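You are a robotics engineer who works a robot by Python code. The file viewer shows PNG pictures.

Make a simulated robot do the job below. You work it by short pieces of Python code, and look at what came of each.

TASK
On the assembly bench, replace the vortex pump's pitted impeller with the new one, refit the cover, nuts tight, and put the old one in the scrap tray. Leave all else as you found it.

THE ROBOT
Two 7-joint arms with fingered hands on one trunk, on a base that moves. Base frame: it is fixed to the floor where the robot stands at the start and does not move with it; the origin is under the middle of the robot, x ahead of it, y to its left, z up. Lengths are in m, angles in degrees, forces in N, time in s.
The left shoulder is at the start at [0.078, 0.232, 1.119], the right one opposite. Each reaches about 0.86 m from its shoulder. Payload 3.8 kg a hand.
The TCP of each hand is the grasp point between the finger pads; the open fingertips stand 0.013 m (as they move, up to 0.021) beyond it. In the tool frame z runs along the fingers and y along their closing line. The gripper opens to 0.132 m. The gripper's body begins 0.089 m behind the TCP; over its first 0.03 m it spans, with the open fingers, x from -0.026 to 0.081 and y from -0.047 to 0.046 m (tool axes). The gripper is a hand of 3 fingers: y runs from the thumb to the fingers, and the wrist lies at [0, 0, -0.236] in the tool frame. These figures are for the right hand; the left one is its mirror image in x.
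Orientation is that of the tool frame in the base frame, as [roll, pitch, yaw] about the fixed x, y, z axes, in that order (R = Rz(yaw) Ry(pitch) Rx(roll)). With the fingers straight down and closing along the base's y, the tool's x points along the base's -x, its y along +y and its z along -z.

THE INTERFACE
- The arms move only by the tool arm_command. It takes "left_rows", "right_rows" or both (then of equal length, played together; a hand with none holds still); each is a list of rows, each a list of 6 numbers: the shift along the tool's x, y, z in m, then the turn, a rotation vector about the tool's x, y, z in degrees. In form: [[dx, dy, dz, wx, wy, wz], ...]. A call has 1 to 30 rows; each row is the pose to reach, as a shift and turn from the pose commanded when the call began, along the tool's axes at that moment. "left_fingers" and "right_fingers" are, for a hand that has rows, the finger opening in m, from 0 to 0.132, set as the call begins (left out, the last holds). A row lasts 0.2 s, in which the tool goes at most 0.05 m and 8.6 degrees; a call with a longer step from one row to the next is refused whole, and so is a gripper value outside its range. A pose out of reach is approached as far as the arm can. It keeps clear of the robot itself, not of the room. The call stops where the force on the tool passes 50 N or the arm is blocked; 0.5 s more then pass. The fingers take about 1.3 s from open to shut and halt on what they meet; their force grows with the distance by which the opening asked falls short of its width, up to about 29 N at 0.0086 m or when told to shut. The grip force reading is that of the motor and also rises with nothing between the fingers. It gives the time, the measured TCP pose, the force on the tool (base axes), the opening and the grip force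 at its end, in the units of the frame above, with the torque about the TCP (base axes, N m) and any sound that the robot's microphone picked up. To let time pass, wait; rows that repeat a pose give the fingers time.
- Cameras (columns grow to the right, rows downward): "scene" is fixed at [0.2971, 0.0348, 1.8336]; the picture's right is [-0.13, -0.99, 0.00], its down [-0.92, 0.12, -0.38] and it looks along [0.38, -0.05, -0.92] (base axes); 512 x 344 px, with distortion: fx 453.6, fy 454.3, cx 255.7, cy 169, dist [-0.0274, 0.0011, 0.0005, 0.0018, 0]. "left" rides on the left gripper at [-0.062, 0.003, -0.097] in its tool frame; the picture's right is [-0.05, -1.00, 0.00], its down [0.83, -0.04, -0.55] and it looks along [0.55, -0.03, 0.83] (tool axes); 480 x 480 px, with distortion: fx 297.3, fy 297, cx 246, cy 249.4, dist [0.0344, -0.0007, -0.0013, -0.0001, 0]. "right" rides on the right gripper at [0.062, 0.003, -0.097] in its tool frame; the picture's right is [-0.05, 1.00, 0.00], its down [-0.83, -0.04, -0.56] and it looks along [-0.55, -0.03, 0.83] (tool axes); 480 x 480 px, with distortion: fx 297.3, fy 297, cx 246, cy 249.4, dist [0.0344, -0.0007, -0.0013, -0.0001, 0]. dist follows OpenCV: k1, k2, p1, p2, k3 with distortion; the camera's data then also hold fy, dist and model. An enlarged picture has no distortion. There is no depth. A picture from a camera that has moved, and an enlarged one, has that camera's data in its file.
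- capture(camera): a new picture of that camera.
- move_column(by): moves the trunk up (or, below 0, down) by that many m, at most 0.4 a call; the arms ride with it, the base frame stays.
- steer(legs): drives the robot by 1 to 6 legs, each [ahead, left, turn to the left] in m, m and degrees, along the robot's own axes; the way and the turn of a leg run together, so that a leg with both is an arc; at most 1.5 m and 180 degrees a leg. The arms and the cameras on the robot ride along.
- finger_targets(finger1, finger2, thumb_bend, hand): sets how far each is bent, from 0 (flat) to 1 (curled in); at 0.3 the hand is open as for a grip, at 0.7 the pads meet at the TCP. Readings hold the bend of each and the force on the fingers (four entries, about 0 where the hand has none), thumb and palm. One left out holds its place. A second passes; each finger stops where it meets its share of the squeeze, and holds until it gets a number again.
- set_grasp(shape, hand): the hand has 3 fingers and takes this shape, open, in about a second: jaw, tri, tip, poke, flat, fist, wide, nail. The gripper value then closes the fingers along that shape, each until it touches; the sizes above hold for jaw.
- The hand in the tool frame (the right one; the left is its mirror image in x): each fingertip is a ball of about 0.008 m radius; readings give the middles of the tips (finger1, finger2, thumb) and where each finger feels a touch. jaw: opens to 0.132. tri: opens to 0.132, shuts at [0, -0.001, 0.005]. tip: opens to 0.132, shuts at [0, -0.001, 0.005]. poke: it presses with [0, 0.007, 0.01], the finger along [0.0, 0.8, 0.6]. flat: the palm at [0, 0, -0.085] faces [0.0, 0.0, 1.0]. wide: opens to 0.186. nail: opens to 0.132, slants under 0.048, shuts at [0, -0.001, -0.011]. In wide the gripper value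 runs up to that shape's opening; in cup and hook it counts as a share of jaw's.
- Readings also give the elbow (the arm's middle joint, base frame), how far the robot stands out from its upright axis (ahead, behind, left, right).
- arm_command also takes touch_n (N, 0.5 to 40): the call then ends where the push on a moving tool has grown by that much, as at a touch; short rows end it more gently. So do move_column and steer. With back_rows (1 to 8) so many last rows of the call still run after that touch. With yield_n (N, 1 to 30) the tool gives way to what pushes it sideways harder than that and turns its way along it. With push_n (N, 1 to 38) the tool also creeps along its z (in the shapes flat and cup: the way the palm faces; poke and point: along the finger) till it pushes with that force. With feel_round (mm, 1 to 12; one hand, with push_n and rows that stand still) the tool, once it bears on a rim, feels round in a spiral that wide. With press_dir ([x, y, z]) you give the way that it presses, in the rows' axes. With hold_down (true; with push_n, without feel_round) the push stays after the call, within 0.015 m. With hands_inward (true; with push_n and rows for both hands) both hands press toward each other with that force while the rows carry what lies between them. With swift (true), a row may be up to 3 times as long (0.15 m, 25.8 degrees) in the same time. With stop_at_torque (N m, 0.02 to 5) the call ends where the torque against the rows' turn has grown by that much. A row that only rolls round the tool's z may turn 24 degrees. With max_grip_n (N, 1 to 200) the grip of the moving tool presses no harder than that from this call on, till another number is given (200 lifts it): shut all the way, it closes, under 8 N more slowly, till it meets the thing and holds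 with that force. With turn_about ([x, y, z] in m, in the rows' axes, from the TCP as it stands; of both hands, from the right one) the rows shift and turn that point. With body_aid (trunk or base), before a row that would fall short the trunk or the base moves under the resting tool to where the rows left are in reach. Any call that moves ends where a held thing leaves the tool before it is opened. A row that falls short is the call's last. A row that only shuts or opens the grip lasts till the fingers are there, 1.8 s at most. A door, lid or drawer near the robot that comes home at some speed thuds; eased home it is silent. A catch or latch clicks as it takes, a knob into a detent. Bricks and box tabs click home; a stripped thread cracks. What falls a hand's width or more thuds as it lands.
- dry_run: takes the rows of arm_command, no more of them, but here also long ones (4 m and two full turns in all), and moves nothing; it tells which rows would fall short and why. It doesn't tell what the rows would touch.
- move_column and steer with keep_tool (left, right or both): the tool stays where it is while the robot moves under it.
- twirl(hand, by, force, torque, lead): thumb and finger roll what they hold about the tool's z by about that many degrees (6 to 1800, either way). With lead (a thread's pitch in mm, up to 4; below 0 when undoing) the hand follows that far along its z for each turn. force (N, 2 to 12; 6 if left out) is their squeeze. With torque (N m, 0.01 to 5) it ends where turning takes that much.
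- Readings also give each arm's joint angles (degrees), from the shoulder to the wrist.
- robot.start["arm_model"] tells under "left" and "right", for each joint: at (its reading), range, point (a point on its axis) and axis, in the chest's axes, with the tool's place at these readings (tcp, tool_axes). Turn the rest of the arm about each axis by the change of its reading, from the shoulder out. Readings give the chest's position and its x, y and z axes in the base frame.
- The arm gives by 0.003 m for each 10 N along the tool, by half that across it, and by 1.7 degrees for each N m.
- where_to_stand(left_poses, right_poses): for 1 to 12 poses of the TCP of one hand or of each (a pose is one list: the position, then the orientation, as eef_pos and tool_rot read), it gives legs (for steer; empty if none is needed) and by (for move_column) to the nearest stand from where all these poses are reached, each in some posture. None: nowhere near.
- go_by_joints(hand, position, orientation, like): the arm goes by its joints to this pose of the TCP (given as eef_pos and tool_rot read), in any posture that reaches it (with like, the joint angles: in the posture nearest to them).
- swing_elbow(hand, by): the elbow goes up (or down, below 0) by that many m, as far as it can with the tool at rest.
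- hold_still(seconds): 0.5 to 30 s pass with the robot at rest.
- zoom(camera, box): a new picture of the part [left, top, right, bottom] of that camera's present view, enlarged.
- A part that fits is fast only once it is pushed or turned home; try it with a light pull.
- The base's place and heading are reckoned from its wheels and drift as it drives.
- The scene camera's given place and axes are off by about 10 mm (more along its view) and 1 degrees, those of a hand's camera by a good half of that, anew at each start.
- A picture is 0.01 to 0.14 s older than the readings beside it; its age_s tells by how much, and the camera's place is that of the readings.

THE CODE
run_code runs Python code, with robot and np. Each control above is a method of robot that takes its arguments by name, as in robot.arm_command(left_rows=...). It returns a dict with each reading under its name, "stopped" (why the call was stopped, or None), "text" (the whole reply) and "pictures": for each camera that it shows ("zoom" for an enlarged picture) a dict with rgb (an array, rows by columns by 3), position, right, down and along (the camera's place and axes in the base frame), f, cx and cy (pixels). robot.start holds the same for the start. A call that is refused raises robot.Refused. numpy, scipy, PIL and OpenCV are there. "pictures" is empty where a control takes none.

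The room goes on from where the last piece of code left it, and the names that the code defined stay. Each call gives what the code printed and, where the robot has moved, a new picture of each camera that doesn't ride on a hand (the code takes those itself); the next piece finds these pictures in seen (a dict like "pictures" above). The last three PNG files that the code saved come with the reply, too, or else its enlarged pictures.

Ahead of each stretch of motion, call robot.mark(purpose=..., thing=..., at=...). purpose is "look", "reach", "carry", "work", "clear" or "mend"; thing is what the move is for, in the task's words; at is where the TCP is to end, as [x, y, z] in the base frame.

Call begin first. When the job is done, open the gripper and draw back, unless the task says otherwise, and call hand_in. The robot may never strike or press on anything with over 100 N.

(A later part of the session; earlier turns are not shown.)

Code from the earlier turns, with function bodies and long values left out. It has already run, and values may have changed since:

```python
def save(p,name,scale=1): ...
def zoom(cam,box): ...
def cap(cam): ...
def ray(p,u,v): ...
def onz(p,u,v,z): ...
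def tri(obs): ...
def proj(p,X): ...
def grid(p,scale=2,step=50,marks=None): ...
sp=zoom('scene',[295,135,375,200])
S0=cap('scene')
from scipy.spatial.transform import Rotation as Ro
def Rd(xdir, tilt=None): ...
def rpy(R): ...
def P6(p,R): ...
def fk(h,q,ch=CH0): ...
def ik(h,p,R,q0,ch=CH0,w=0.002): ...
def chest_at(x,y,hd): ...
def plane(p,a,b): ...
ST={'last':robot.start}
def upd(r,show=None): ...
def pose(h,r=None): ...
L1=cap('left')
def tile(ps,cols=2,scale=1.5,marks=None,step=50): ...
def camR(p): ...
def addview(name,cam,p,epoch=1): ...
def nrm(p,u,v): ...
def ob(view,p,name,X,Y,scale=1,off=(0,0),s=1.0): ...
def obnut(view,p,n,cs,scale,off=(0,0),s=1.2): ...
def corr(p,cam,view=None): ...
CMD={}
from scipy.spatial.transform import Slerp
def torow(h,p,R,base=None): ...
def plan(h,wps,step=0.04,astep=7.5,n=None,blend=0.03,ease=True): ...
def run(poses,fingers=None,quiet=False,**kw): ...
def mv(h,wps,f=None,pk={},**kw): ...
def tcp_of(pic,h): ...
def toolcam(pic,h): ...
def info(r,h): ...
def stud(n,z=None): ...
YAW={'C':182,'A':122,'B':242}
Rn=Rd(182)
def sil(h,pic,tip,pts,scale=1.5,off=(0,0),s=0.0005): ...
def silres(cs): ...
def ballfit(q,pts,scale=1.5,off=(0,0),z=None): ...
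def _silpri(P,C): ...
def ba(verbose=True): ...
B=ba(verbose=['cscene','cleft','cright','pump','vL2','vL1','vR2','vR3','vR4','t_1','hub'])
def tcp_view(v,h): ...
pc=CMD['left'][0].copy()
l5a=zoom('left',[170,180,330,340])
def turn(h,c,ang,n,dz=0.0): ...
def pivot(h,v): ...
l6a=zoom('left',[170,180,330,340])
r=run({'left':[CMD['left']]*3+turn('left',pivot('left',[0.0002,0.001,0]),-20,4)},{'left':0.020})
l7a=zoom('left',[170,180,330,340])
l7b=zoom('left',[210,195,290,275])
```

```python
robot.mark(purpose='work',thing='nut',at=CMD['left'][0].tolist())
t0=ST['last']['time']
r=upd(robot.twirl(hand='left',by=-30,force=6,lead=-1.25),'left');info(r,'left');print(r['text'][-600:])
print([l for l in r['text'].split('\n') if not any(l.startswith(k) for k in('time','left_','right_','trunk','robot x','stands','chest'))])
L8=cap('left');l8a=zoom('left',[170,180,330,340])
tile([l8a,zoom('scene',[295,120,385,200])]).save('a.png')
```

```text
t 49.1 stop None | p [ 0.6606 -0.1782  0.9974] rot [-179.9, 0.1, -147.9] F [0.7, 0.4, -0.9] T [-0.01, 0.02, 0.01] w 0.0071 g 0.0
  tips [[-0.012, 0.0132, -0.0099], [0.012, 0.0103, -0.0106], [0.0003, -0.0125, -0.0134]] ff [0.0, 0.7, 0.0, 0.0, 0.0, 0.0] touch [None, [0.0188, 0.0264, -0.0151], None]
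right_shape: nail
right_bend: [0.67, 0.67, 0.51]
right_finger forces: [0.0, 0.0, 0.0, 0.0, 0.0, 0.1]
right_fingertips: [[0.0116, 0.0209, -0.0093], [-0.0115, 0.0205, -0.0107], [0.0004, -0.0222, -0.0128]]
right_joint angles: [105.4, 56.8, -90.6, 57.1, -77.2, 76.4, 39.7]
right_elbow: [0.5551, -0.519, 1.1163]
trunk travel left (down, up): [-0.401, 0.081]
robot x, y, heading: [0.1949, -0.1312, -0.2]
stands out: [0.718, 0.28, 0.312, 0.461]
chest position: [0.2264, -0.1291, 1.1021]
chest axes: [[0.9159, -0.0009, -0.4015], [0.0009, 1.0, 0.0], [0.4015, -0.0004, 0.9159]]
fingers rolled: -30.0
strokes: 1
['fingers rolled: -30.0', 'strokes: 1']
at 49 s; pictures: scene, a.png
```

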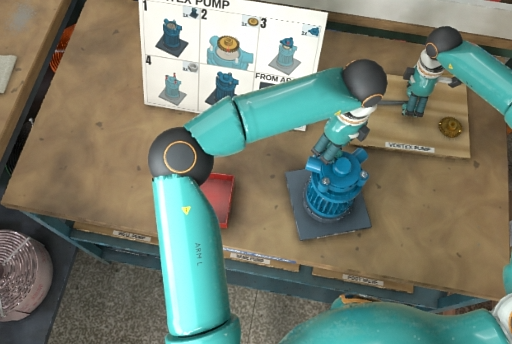

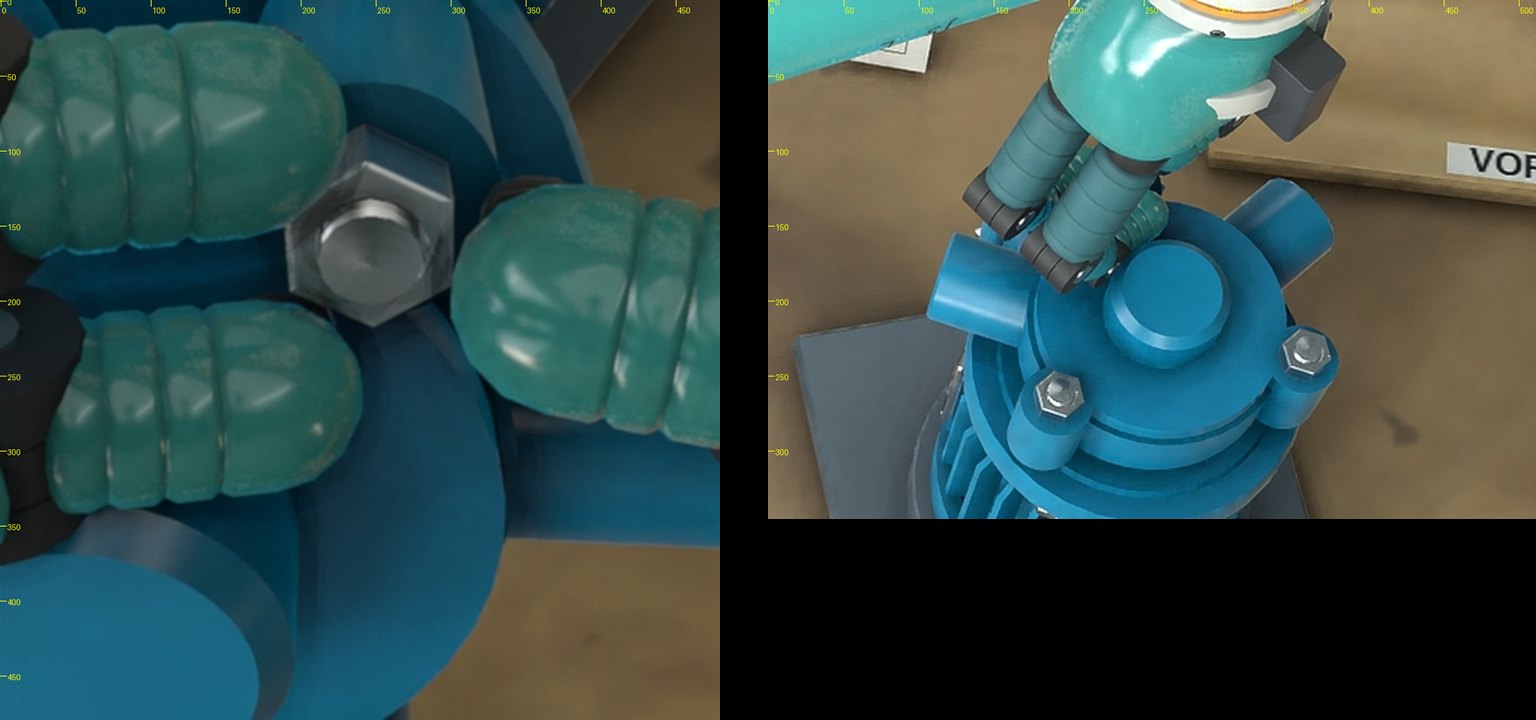

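```python
CMD['left']=(CMD['left'][0]+[0,0,0.0001],Rd(212))
NC=pivot('left',[-0.0006,0.0011,0]);print(NC,stud('C'))
OFF=np.array([0.0,0.0012,0])   # nut axis in the tool frame
def at_nut(c,yaw,z): 
    R=Rd(yaw);return (np.r_[c[:2],z]-R@OFF,R)
def yaw_of(h): return np.degrees(np.arctan2(CMD[h][1][1,0],CMD[h][1][0,0]))
def sweep(c,y0,y1,z0,z1,n=3): return [at_nut(c,y0+(y1-y0)*k/n,z0+(z1-z0)*k/n) for k in range(1,n+1)]
def brief(r,h='left'):
    return f"t{r['time']:.1f} z{r[h+'_eef_pos'][2]:.4f} F{r[h+'_wrist_force']} Tz{r[h+'_ft_torque'][2]} w{r[h+'_grip_width']} ff{[r[h+'_finger forces'][i] for i in (0,1,4)]} tipy{[t[1] for t in r[h+'_fingertips']]} tipz{[t[2] for t in r[h+'_fingertips']]}"+(' STOP '+r['stopped'] if r['stopped'] else '')
def undo_stroke(c,base,z,ycur,lo=-34,hi=26,rise=0.0002,grip=8,op=0.015):
    r1=run({'left':[CMD['left']]+sweep(c,ycur,base+lo,CMD['left'][0][2],z)},{'left':op},quiet=True,swift=True)
    if r1['stopped']: print(brief(r1));return r1
    r2=run({'left':[CMD['left']]+sweep(c,base+lo,base+hi,z,z+rise)},{'left':0.0},quiet=True,swift=True,max_grip_n=grip)
    print('open:',r1['left_grip_width'],[r1['left_finger forces'][i] for i in (0,1,4)],'|',brief(r2));return r2
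zc=CMD['left'][0][2];print(zc)
r=undo_stroke(NC,182,zc,212)
a=zoom('left',[170,180,330,340])
r=undo_stroke(NC,182,zc,208)
b=zoom('left',[170,180,330,340])
tile([a,b]).save('a.png')
```

```text
[ 0.6587 -0.1768  0.9971] [ 0.6587 -0.177   1.0056]
0.9971
open: 0.0152 [0.0, 0.0, 0.1] | t52.4 z0.9965 F[2.3, 2.8, 1.4] Tz-0.02 w0.0028 ff[6.9, 5.5, 5.8] tipy[0.0078, 0.0093, -0.0112] tipz[-0.0111, -0.0114, -0.0124]
open: 0.0156 [0.0, 0.0, 0.0] | t56.3 z0.9979 F[1.4, 0.8, 1.0] Tz-0.04 w0.0031 ff[6.0, 4.8, 6.7] tipy[0.0077, 0.0095, -0.0114] tipz[-0.0113, -0.0103, -0.013]
at 56 s; pictures: scene, a.png
```

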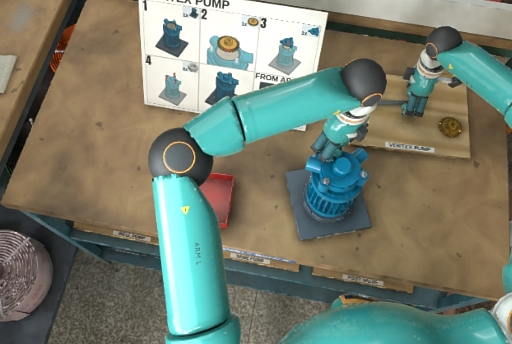

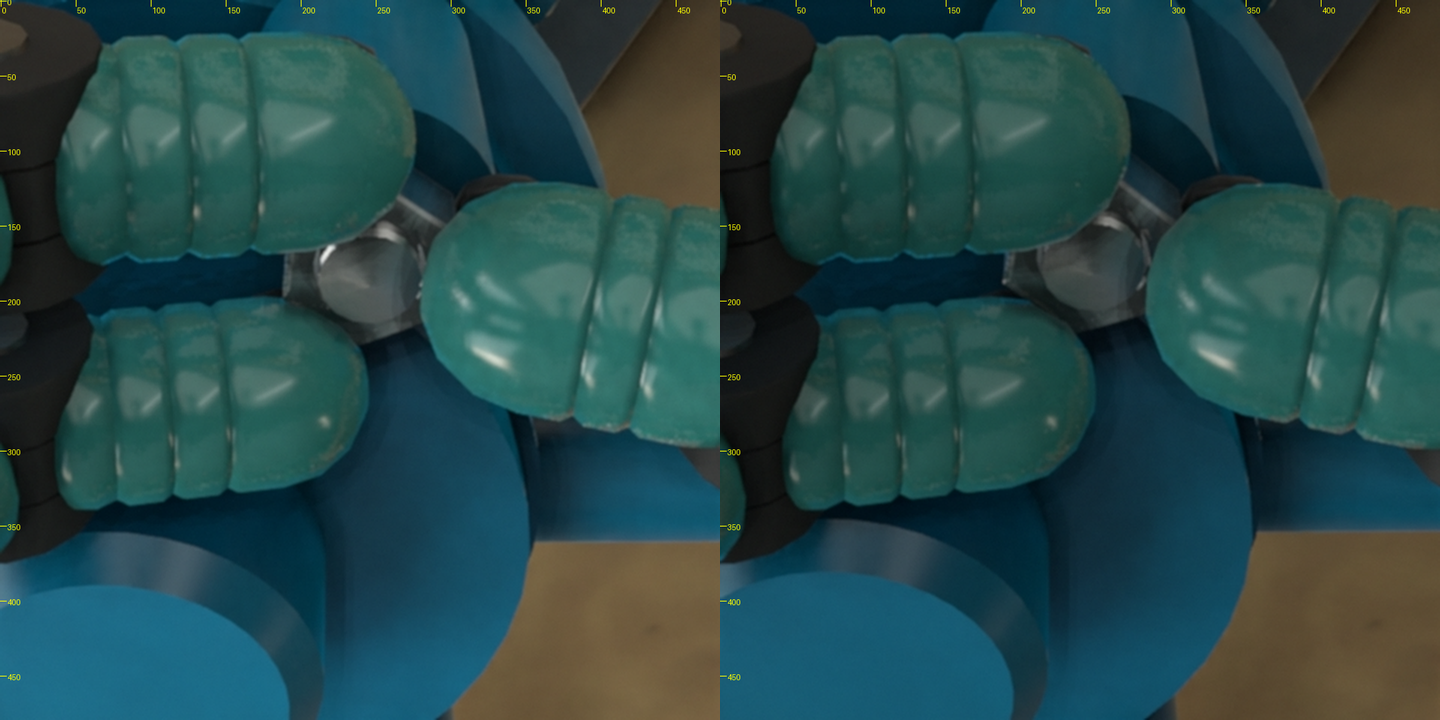

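```python
PICS=[]
def undo_stroke(c,base,z,lo=-34,hi=26,rise=0.0002,grip=8,op=0.015,shot=False):
    yc=base+((yaw_of('left')-base+180)%360-180)
    r1=run({'left':[CMD['left']]+sweep(c,yc,base+lo,CMD['left'][0][2],z)},{'left':op},quiet=True,swift=True)
    if r1['stopped']: print(brief(r1));return r1
    if shot: PICS.append(zoom('left',[205,195,285,275]))
    r2=run({'left':[CMD['left']]+sweep(c,base+lo,base+hi,z,z+rise)},{'left':0.0},quiet=True,swift=True,max_grip_n=grip)
    print([r1['left_finger forces'][i] for i in (0,1,4)],'|',brief(r2));return r2
NS={'C':2.5}
for k in range(12):
    r=undo_stroke(NC,182,zc,shot=k in(0,4,8,11));NS['C']+=1
    if r['stopped']: break
tile(PICS).save('a.png')
```

```text
[0.1, 0.0, 0.0] | t60.0 z0.9986 F[1.4, 1.5, 2.6] Tz-0.04 w0.0026 ff[4.7, 5.2, 6.0] tipy[0.0069, 0.0091, -0.0119] tipz[-0.0109, -0.0098, -0.012]
[0.0, 0.0, 0.0] | t63.7 z0.9974 F[3.7, 0.2, 3.1] Tz-0.05 w0.0028 ff[5.5, 4.5, 7.6] tipy[0.0061, 0.0091, -0.0121] tipz[-0.0122, -0.0099, -0.0117]
[0.1, 0.0, 0.0] | t67.9 z0.9987 F[2.3, 1.5, 2.4] Tz0.02 w0.0041 ff[6.7, 5.2, 3.2] tipy[0.0061, 0.0085, -0.0116] tipz[-0.0116, -0.0113, -0.0126]
[0.0, 0.0, 0.0] | t71.7 z0.9970 F[0.9, 1.7, 0.7] Tz-0.05 w0.0026 ff[4.8, 4.4, 6.1] tipy[0.0088, 0.0081, -0.0107] tipz[-0.0111, -0.0105, -0.0128]
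[0.0, 0.0, 0.1] | t75.5 z0.9981 F[0.9, 1.7, 0.7] Tz0.02 w0.0033 ff[4.7, 4.7, 4.7] tipy[0.0071, 0.0094, -0.012] tipz[-0.0105, -0.0114, -0.0124]
[0.1, 0.0, 0.1] | t79.3 z0.9963 F[0.3, 0.2, 1.4] Tz-0.02 w0.0024 ff[5.3, 6.3, 5.3] tipy[0.0067, 0.0074, -0.0115] tipz[-0.0122, -0.0115, -0.0123]
[0.0, 0.0, 0.1] | t83.1 z0.9962 F[0.7, -0.5, 0.5] Tz-0.02 w0.0019 ff[3.9, 4.3, 6.4] tipy[0.0059, 0.0085, -0.0115] tipz[-0.0124, -0.0101, -0.0121]
[0.0, 0.0, 0.0] | t87.2 z0.9978 F[1.4, -0.9, 0.2] Tz-0.01 w0.0027 ff[4.1, 4.4, 6.4] tipy[0.0087, 0.0077, -0.0108] tipz[-0.0109, -0.0111, -0.0127]
[0.0, 0.1, 0.1] | t91.0 z0.9980 F[1.9, -0.2, -0.4] Tz-0.03 w0.0029 ff[3.9, 4.2, 5.5] tipy[0.0072, 0.0081, -0.0115] tipz[-0.0119, -0.0106, -0.0118]
[0.1, 0.0, 0.1] | t95.2 z0.9972 F[0.7, 0.0, 0.3] Tz0.04 w0.0034 ff[2.9, 2.6, 4.7] tipy[0.0079, 0.0076, -0.0104] tipz[-0.0104, -0.0109, -0.0127]
[0.0, 0.0, 0.1] | t98.8 z0.9957 F[0.4, -3.3, -0.2] Tz0.01 w0.0041 ff[1.6, 2.5, 4.4] tipy[0.0079, 0.008, -0.0121] tipz[-0.0117, -0.0112, -0.0129]
[0.0, 0.0, 0.0] | t102.4 z0.9974 F[0.5, -4.0, 0.3] Tz0.0 w0.003 ff[4.0, 2.3, 5.2] tipy[0.0094, 0.0049, -0.0114] tipz[-0.0109, -0.0129, -0.0134]
at 102 s; pictures: scene, a.png
```

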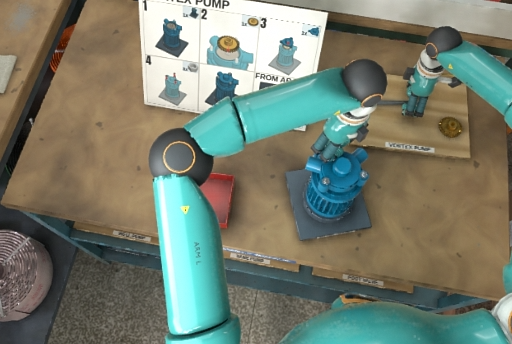

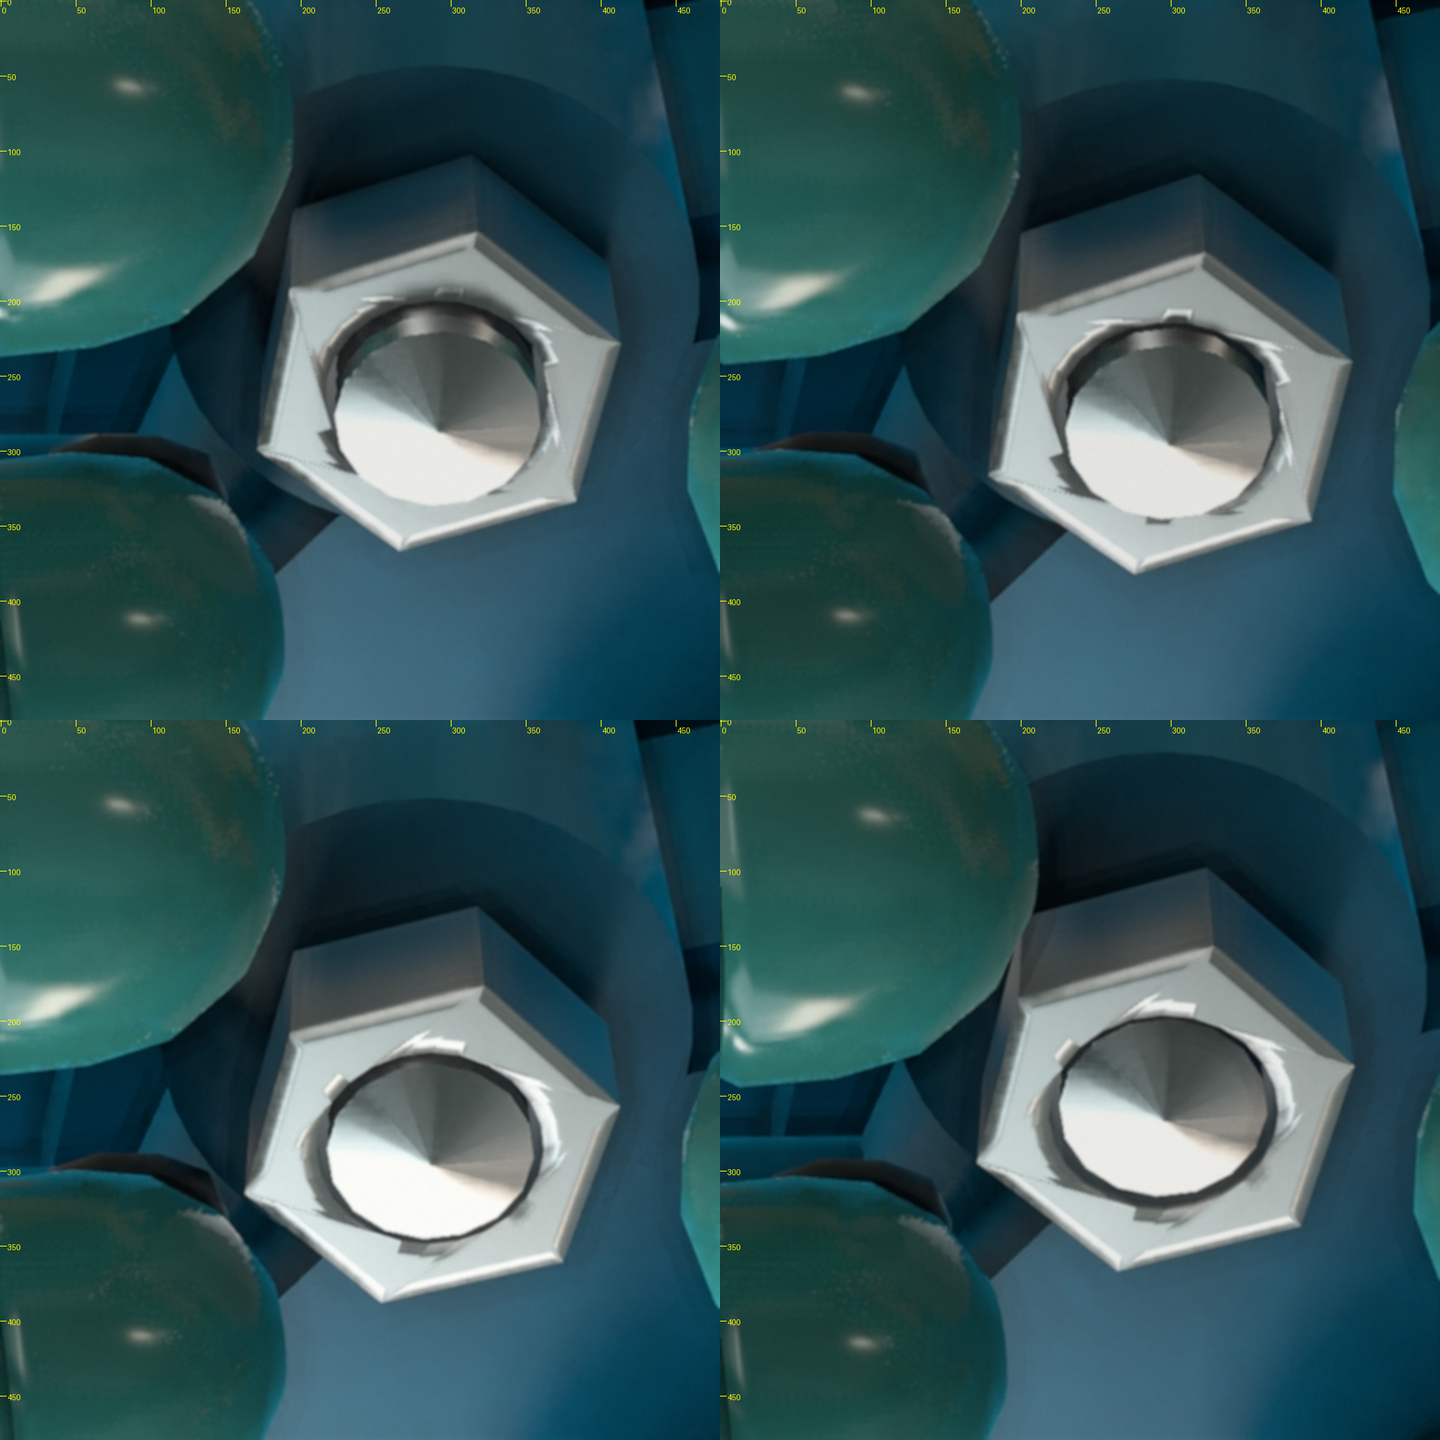

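```python
PICS=[]
for k in range(12):
    r=undo_stroke(NC,182,zc,shot=k in(2,5,8,11),op=0.016);NS['C']+=1
    if r['stopped']: break
tile(PICS).save('a.png');print(NS)
```

```text
[0.0, 0.0, 0.1] | t106.2 z0.9975 F[1.3, -1.9, -0.1] Tz-0.04 w0.0026 ff[3.1, 2.8, 6.3] tipy[0.0063, 0.0071, -0.0121] tipz[-0.012, -0.0115, -0.0114]
[0.1, 0.0, 0.0] | t110.0 z0.9976 F[-0.2, -1.9, 0.7] Tz-0.02 w0.001 ff[2.7, 3.1, 4.5] tipy[0.006, 0.0068, -0.0101] tipz[-0.0118, -0.011, -0.0116]
[0.1, 0.1, 0.1] | t113.8 z0.9952 F[0.1, -0.8, -0.8] Tz-0.01 w0.0015 ff[3.1, 4.4, 6.5] tipy[0.0056, 0.0077, -0.0121] tipz[-0.0102, -0.0102, -0.0122]
[0.1, 0.0, 0.0] | t117.5 z0.9969 F[1.0, -1.9, -0.4] Tz-0.03 w0.0024 ff[2.9, 3.2, 6.8] tipy[0.0071, 0.0065, -0.0122] tipz[-0.0111, -0.0112, -0.0123]
[0.0, 0.0, 0.1] | t121.5 z0.9976 F[0.4, 0.6, -0.6] Tz0.01 w0.0015 ff[3.0, 3.2, 4.5] tipy[0.0068, 0.007, -0.0122] tipz[-0.0099, -0.0107, -0.0124]
[0.1, 0.1, 0.0] | t125.2 z0.9956 F[1.4, 0.0, -0.3] Tz-0.03 w0.0034 ff[3.5, 3.1, 4.8] tipy[0.0071, 0.0064, -0.0121] tipz[-0.0127, -0.0125, -0.0138]
[0.1, 0.0, 0.1] | t129.0 z0.9962 F[0.0, 0.2, -0.4] Tz-0.04 w0.0017 ff[3.5, 4.5, 5.5] tipy[0.0074, 0.0069, -0.0118] tipz[-0.011, -0.0105, -0.0116]
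[0.0, 0.0, 0.1] | t132.8 z0.9967 F[2.0, -1.5, -0.3] Tz0.0 w0.0024 ff[2.9, 3.0, 7.5] tipy[0.0083, 0.0054, -0.0118] tipz[-0.0119, -0.0111, -0.0127]
[0.0, 0.0, 0.1] | t136.7 z0.9959 F[0.4, -2.4, -0.5] Tz-0.03 w0.003 ff[2.2, 2.4, 5.5] tipy[0.0082, 0.0053, -0.0125] tipz[-0.0113, -0.0122, -0.0123]
[0.1, 0.0, 0.0] | t140.4 z0.9967 F[-0.4, -0.9, -0.4] Tz0.0 w0.002 ff[3.3, 4.2, 6.5] tipy[0.0067, 0.0067, -0.0118] tipz[-0.0105, -0.0113, -0.0125]
[0.0, 0.0, 0.1] | t144.2 z0.9975 F[0.1, -1.5, 0.5] Tz0.02 w0.0043 ff[2.3, 2.3, 4.0] tipy[0.0087, 0.0069, -0.0124] tipz[-0.0113, -0.0121, -0.0121]
[0.0, 0.0, 0.1] | t148.0 z0.9973 F[0.7, -0.9, 0.2] Tz-0.04 w0.0014 ff[2.6, 4.1, 5.5] tipy[0.006, 0.0059, -0.0115] tipz[-0.011, -0.0116, -0.0119]
{'C': 26.5}
at 148 s; pictures: scene, a.png
```

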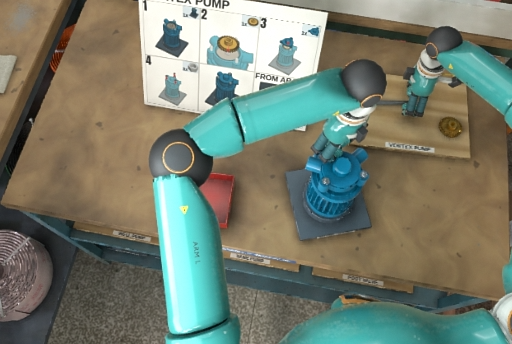

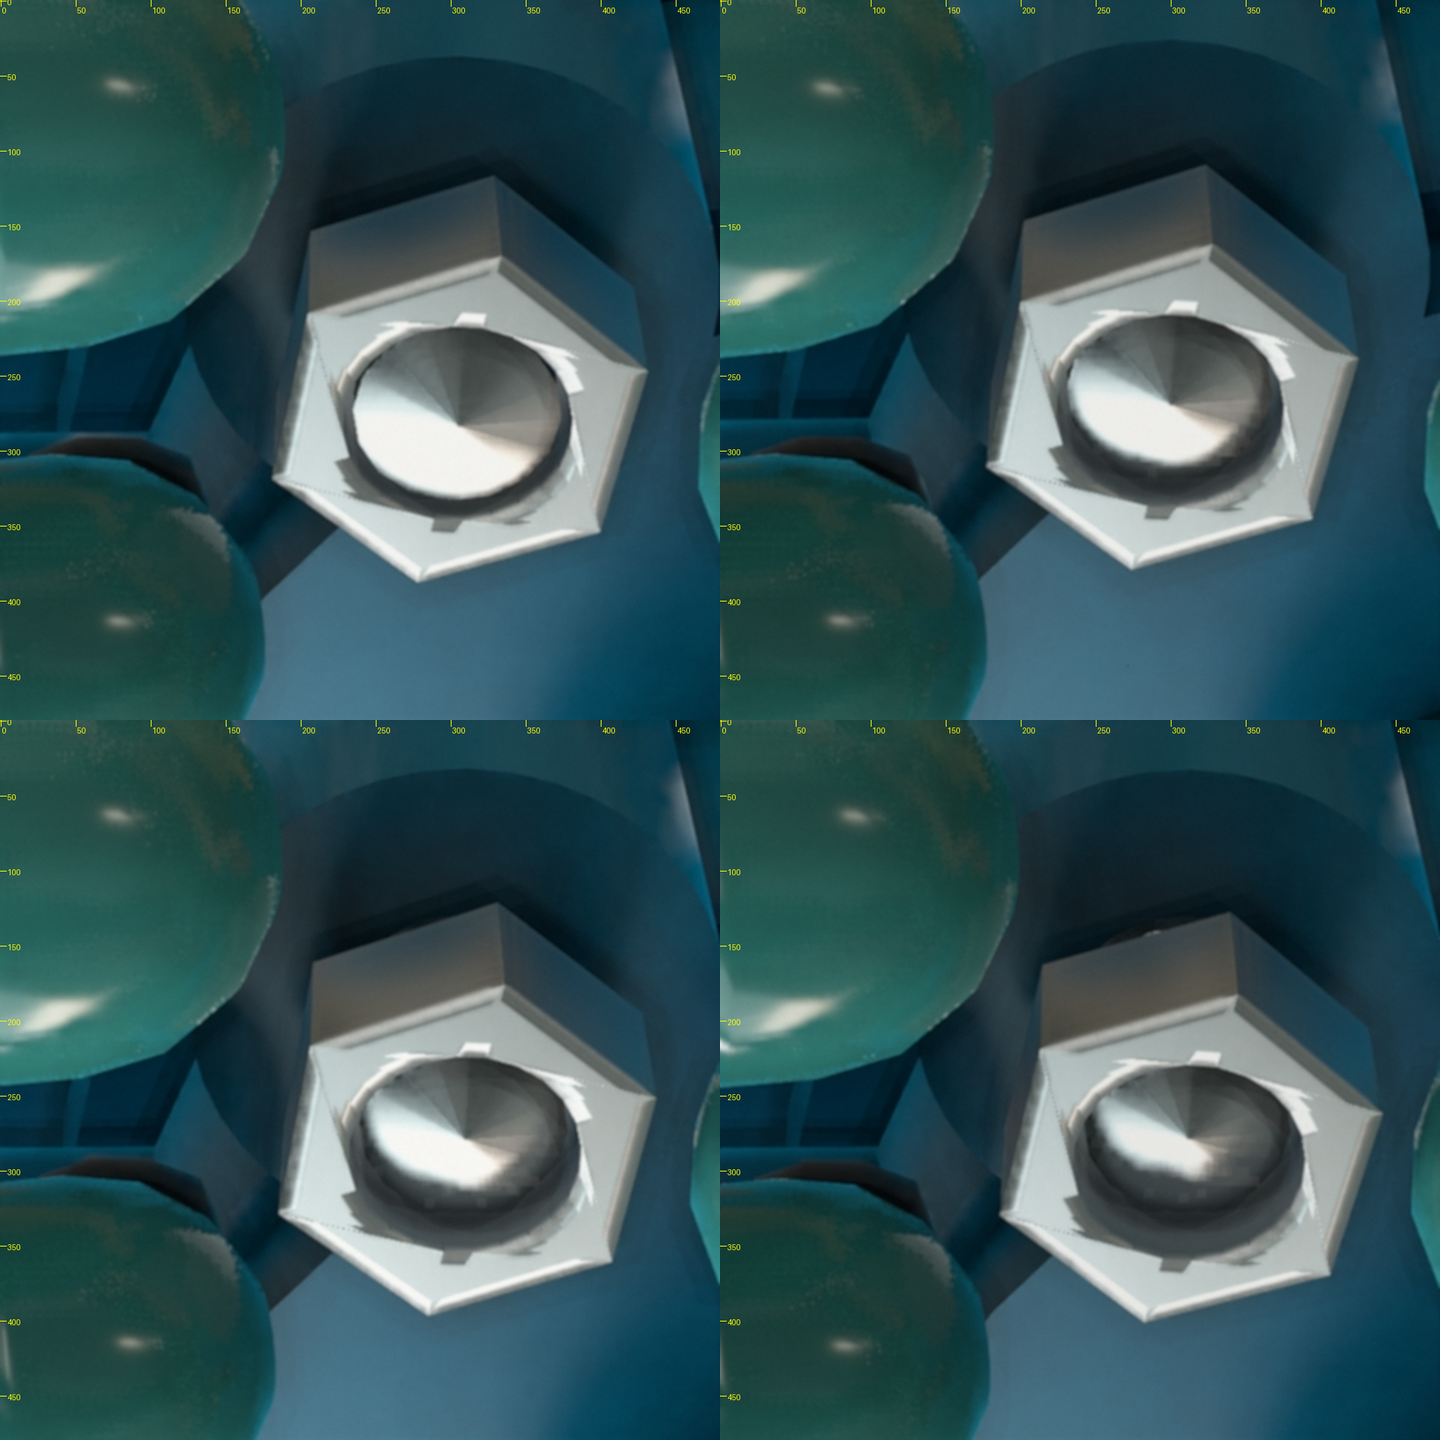

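```python
def undo_pull(c,base,z,lo=-34,hi=26,grip=8,op=0.016,pull=0.0025,shot=False):
    yc=base+((yaw_of('left')-base+180)%360-180)
    r1=run({'left':[CMD['left']]+sweep(c,yc,base+lo,CMD['left'][0][2],z)},{'left':op},quiet=True,swift=True)
    if r1['stopped']: print(brief(r1));return r1
    if shot: PICS.append(zoom('left',[205,195,285,275]))
    top=at_nut(c,base+hi,z+pull)
    r2=run({'left':[CMD['left']]+sweep(c,base+lo,base+hi,z,z+0.0002)+[top]*3},{'left':0.0},quiet=True,swift=True,max_grip_n=grip)
    print([r1['left_finger forces'][i] for i in (0,1,4)],'|',brief(r2),[l for l in r2['text'].split('\n') if 'mean' in l or 'sound' in l]);return r2
def zgrip(n): return zc+max(0,n*0.000208-0.0055)
PICS=[]
for k in range(5):
    r=undo_stroke(NC,182,zgrip(NS['C']),shot=k in(4,),op=0.016);NS['C']+=1
r=undo_pull(NC,182,zgrip(NS['C']),shot=True);NS['C']+=1
PICS.append(zoom('left',[170,180,330,340]))
tile(PICS).save('a.png');print(NS);print(r.keys())
```

```text
[0.1, 0.0, 0.0] | t151.8 z0.9960 F[-0.4, -0.9, 0.1] Tz0.01 w0.0021 ff[3.5, 3.5, 5.8] tipy[0.0065, 0.0069, -0.0111] tipz[-0.0116, -0.0114, -0.0131]
[0.0, 0.0, 0.1] | t155.6 z0.9985 F[0.8, -0.2, -0.3] Tz0.0 w0.0024 ff[3.8, 3.3, 5.8] tipy[0.0071, 0.0078, -0.0119] tipz[-0.0105, -0.0112, -0.0132]
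[0.0, 0.1, 0.0] | t159.3 z0.9968 F[-0.9, -1.4, 0.7] Tz-0.01 w0.0016 ff[3.2, 3.1, 5.1] tipy[0.0069, 0.0054, -0.0127] tipz[-0.0118, -0.0114, -0.0131]
[0.1, 0.0, 0.1] | t163.1 z0.9980 F[-0.3, -0.3, 0.3] Tz0.01 w0.0029 ff[3.4, 2.9, 5.1] tipy[0.0058, 0.0063, -0.0121] tipz[-0.0114, -0.0123, -0.0133]
[0.0, 0.0, 0.0] | t166.9 z0.9986 F[3.1, -2.1, -0.7] Tz-0.02 w0.0035 ff[2.7, 2.2, 6.6] tipy[0.0099, 0.0066, -0.0109] tipz[-0.011, -0.0123, -0.0131]
[0.1, 0.1, 0.0] | t171.1 z1.0003 F[-0.5, 0.3, -0.2] Tz0.01 w0.001 ff[2.7, 3.3, 4.6] tipy[0.0066, 0.0052, -0.0115] tipz[-0.0112, -0.0113, -0.0114] ['left_mean force: [0.04, -0.27, 0.15]', 'right_mean force: [0.24, -0.33, -0.05]']
{'C': 32.5}
dict_keys(['stopped', 'text', 'time', 'left_eef_pos', 'left_tool_rot', 'left_wrist_force', 'left_mean force', 'left_ft_torque', 'left_grip_width', 'left_grasp_force', 'left_shape', 'left_bend', 'left_finger forces', 'left_fingertips', 'left_touch', 'left_joint angles', 'left_elbow', 'right_eef_pos', 'right_tool_rot', 'right_wrist_force', 'right_mean force', 'right_ft_torque', 'right_grip_width', 'right_grasp_force', 'right_shape', 'right_bend', 'right_finger forces', 'right_fingertips', 'right_joint angles', 'right_elbow', "left joints allow a turn about the tool's z of", 'trunk travel left (down, up)', 'robot x, y, heading', 'stands out', 'chest position', 'chest axes', 'pictures'])
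at 171 s; pictures: scene, a.png
```

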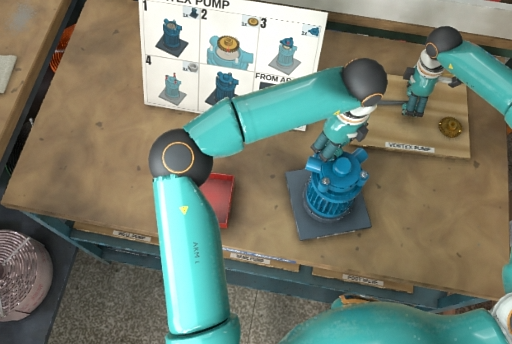

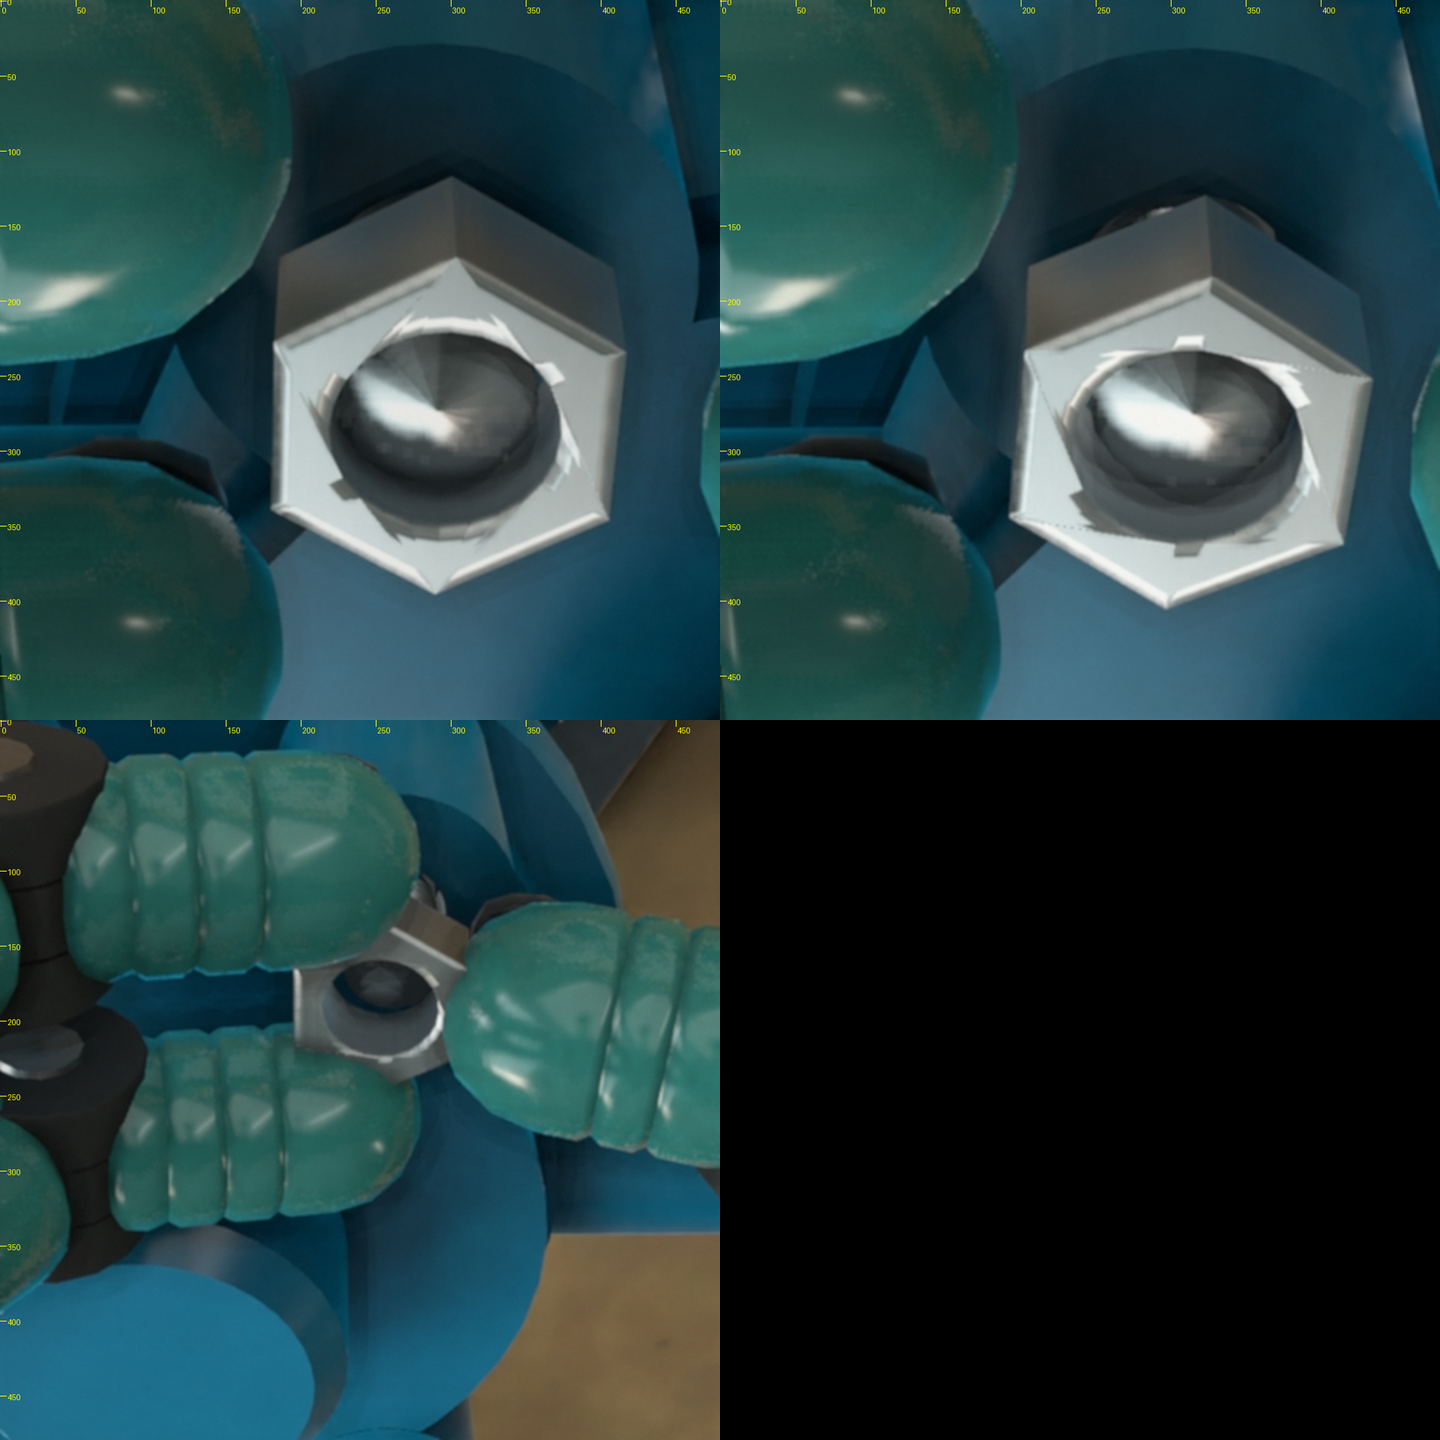

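```python
Sc=corr(S0,'scene');Lc=corr(L1,'left','L1')
zt_=zoom('scene',[150,160,260,260])
print(tri([(Sc,235,176.5),(Lc,97,18)]),tri([(Sc,228.5,223),(Lc,93,143)]))
for uv in [(167,168),(235,176.5),(158,216),(228.5,223)]: print('tray',onz(Sc,*uv,0.83))
for uv in [(144,104),(304,130)]: print('card',onz(Sc,*uv,0.80))
for uv in [(150,232),(350,270)]: print('edge',onz(Sc,*uv,0.80))
spc=corr(sp,'scene')
for uv in [(98,180),(122,111),(385,66),(431,113)]: print('port',onz(spc,*uv,0.985))
print(B['x']['p_fl'],B['x']['p_nl'])
NUTPIC={'C':zoom('left',[205,195,285,275])};info(ST['last'],'left')
save(NUTPIC['C'],'a.png',2)
```

```text
(array([0.6974, 0.0313, 0.8332]), [0.0027, 0.0027]) (array([0.5866, 0.0614, 0.8358]), [0.0023, 0.0023])
tray [0.7428 0.1867 0.83  ]
tray [0.6965 0.0295 0.83  ]
tray [0.6276 0.2168 0.83  ]
tray [0.5867 0.0597 0.83  ]
card [0.9458 0.2361 0.8   ]
card [ 0.8071 -0.1616  0.8   ]
edge [0.6017 0.2432 0.8   ]
edge [ 0.4453 -0.1952  0.8   ]
port [ 0.6298 -0.1099  0.985 ]
port [ 0.6564 -0.1246  0.985 ]
port [ 0.6595 -0.2286  0.985 ]
port [ 0.6375 -0.2412  0.985 ]
[ 0.6959 -0.0919  0.8114] [ 0.528  -0.0951  0.8114]
  tips [[-0.0119, 0.0066, -0.0112], [0.0124, 0.0052, -0.0113], [0.0, -0.0115, -0.0114]] ff [2.7, 3.3, 0.1, 0.0, 4.6, 0.1] touch [[-0.0062, 0.0042, -0.0111], [0.0057, 0.003, -0.0105], [0.0006, -0.0059, -0.0128]]
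at 171 s; pictures: a.png
```

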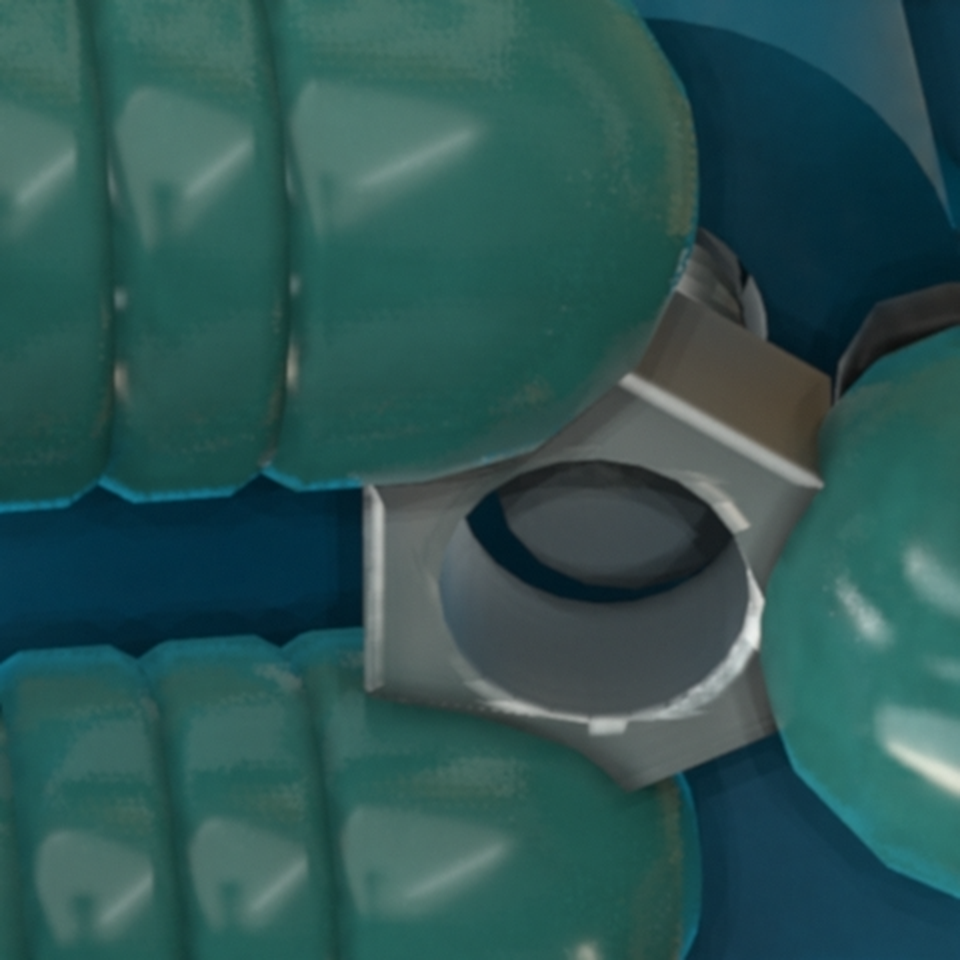

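```python
SPOT={'C':np.array([0.803,0.105]),'A':np.array([0.791,0.068]),'B':np.array([0.779,0.031])}
RS=Rd(245)
def to_spot(n,zend=0.803):
    p=CMD['left'][0];s=SPOT[n]
    return [(p+[0,0,0.012],None),(np.r_[p[:2],1.045],None),(np.r_[0.25*p[:2]+0.75*s,1.0] ,RS),(np.r_[s,0.88],RS),(np.r_[s,zend],RS)]
robot.mark(purpose='carry',thing='nut',at=[0.803,0.105,0.797])
ps=plan('left',to_spot('C'))
print(robot.dry_run(left_rows=[torow('left',*x) for x in ps])['text'][:400])
r=run({'left':ps});info(r,'left')
a=zoom('left',[170,180,330,340])
r=mv('left',[(np.r_[SPOT['C'],0.792],RS)],pk=dict(n=5,ease=False),touch_n=1.5);info(r,'left')
b=zoom('left',[170,180,330,340])
tile([a,b]).save('a.png')
```

```text
every row is in reach
left fingertips at the last pose, as now bent (base frame): [[0.802, 0.12, 0.814], [0.794, 0.098, 0.814], [0.814, 0.101, 0.815]]
t 174.2 stop None | p [0.8041 0.1057 0.8024] rot [-180.0, 0.1, -115.0] F [1.0, 0.1, -0.3] T [0.02, 0.06, 0.0] w 0.001 g 5.8
["left joints allow a turn about the tool's z of: [180.0, -160.0]"]
  tips [[-0.0119, 0.0066, -0.0112], [0.0124, 0.0052, -0.0113], [0.0, -0.0115, -0.0114]] ff [3.0, 3.4, 0.0, 0.0, 4.7, 0.1] touch [[-0.0067, 0.0035, -0.0115], [0.0057, 0.0028, -0.0116], [0.0002, -0.0048, -0.0118]]
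t 175.7 stop stopped in row 5 (left hand): the force on the tool changed by as much as was asked; the commanded pose now lies on the row's line, as far along as the tool got | p [0.8036 0.1079 0.7968] rot [-179.9, 0.2, -115.0] F [0.0, -0.3, 0.1] T [0.03, -0.01, -0.01] w 0.001 g 6.0
["left joints allow a turn about the tool's z of: [180.0, -160.0]", "stopped in row 5 (left hand): the force on the tool changed by as much as was asked; the commanded pose now lies on the row's line, as far along as the tool got"]
  tips [[-0.0119, 0.0066, -0.0112], [0.0124, 0.0052, -0.0113], [0.0, -0.0115, -0.0114]] ff [3.4, 3.8, 0.0, 0.0, 4.9, 0.0] touch [[-0.0068, 0.0038, -0.0102], [0.007, 0.0022, -0.0107], [-0.0002, -0.0047, -0.0118]]
at 176 s; pictures: scene, a.png
```

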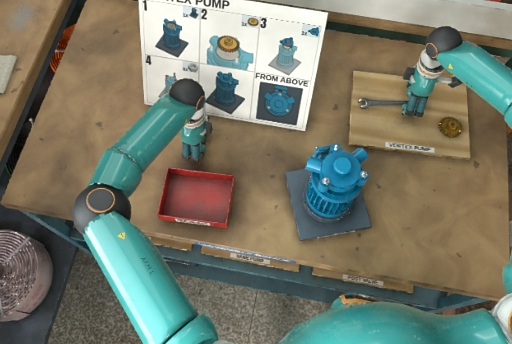

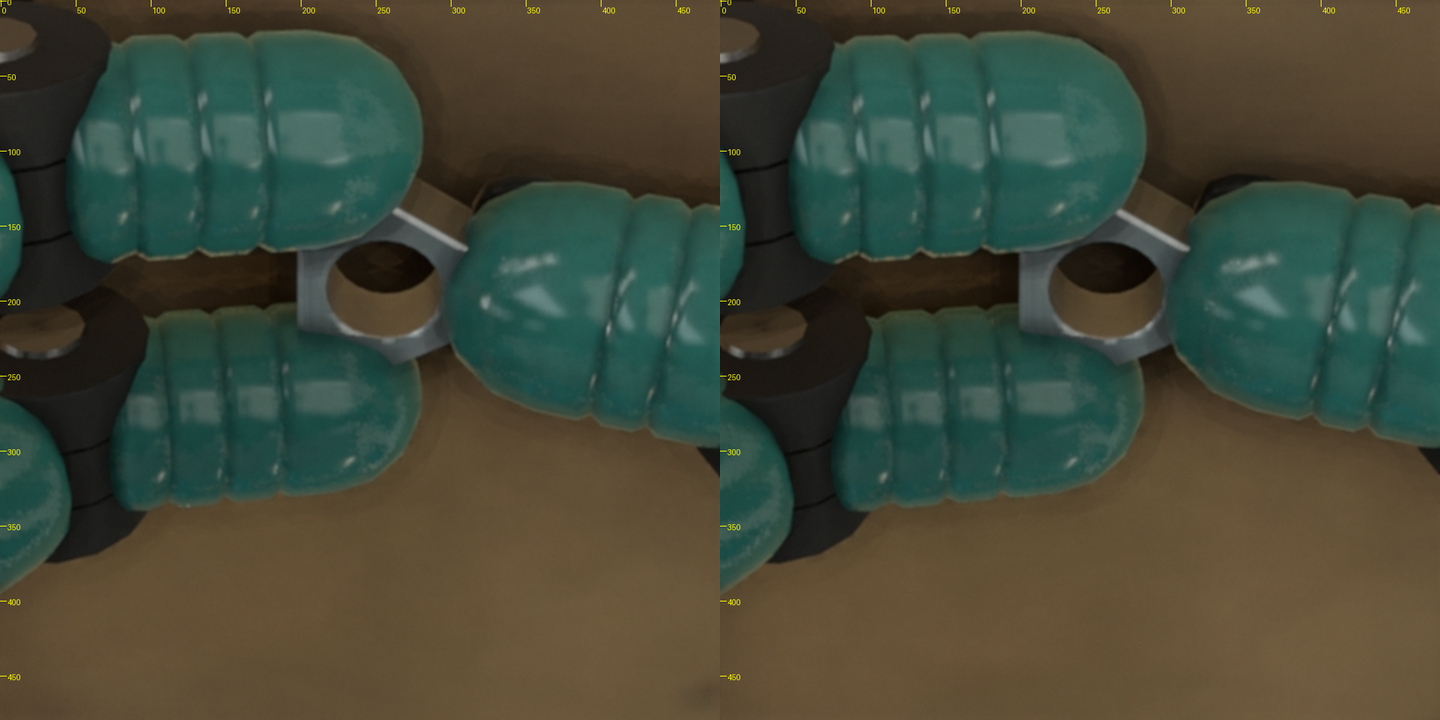

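```python
def run(poses,fingers=None,quiet=False,**kw):
    N=max(len(v) for v in poses.values());r=None
    for h in poses: poses[h]=poses[h]+[poses[h][-1]]*(N-len(poses[h]))
    for i in range(0,N,30):
        a=dict(kw)
        for h,v in poses.items():
            a[h+'_rows']=[torow(h,*x) for x in v[i:i+30]]
            if fingers and h in fingers and i==0: a[h+'_fingers']=fingers[h]
        r=upd(robot.arm_command(**a))
        for h,v in poses.items():
            v=v[i:i+30];last=v[-1]
            if r['stopped'] or 'push_n' in kw or 'yield_n' in kw:
                pm,Rm=pose(h,r)
                upright=all(np.linalg.norm(x[0][:2]-CMD[h][0][:2])<0.0015 for x in v)
                if upright and 'feel_round' not in kw and 'yield_n' not in kw: pm=np.r_[last[0][:2],pm[2]]
                CMD[h]=(pm,Rm if ('yield_n' in kw or Ro.from_matrix(Rm.T@last[1]).magnitude()>0.015) else last[1])
            else: CMD[h]=(last[0].copy(),last[1].copy())
        if r['stopped']: break
    if not quiet:
        for h in poses: upd(r,h)
        extra=[l for l in r['text'].split('\n') if not any(l.startswith(k) for k in('time','left_','right_','trunk','robot x','stands','chest','left joints','right joints','stopped'))]
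        if extra: print(extra)
    return r
CMD['left']=(np.r_[SPOT['C'],0.7968],RS)
robot.mark(purpose='clear',thing='nut',at=[0.803,0.105,0.83])
r=run({'left':[CMD['left']]},{'left':0.022})
a=zoom('left',[170,180,330,340]);NUTPIC['Cdown']=zoom('left',[205,185,285,265])
def hover_nut(n,h=0.018):
    return at_nut(stud(n),YAW[n],0.9971+h)
def from_spot(n):
    p=CMD['left'][0];tp,Rt=hover_nut(n)
    return [(np.r_[p[:2],0.86],None),(np.r_[0.75*p[:2]+0.25*tp[:2],1.02],Ro.from_matrix(CMD['left'][1]).as_matrix() if False else Slerp([0,1],Ro.from_matrix([CMD['left'][1],Rt]))([0.5])[0].as_matrix()),(np.r_[tp[:2],1.05],Rt),(tp,Rt)]
if abs(r['left_grip_width']-0.022)<0.004:
    robot.mark(purpose='reach',thing='nut',at=at_nut(stud('A'),122,0.9971)[0].tolist())
    r=mv('left',from_spot('A'))
    L9=cap('left');l9a=zoom('left',[150,150,340,340]);l9b=zoom('left',[205,180,285,260])
    tile([a,l9a,l9b,zoom('scene',[170,125,225,170])]).save('a.png')
```

```text
t 177.2 stop None | p [0.803  0.1066 0.798 ] rot [-179.9, 0.2, -115.0] F [-0.1, -0.5, 0.8] T [0.03, 0.04, 0.02] w 0.0237 g 0.0
t 181.8 stop None | p [ 0.5927 -0.1402  1.0152] rot [179.9, -0.1, 122.0] F [-0.1, -0.4, 0.1] T [-0.01, -0.01, 0.01] w 0.0235 g 0.0
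at 182 s; pictures: scene, a.png
```

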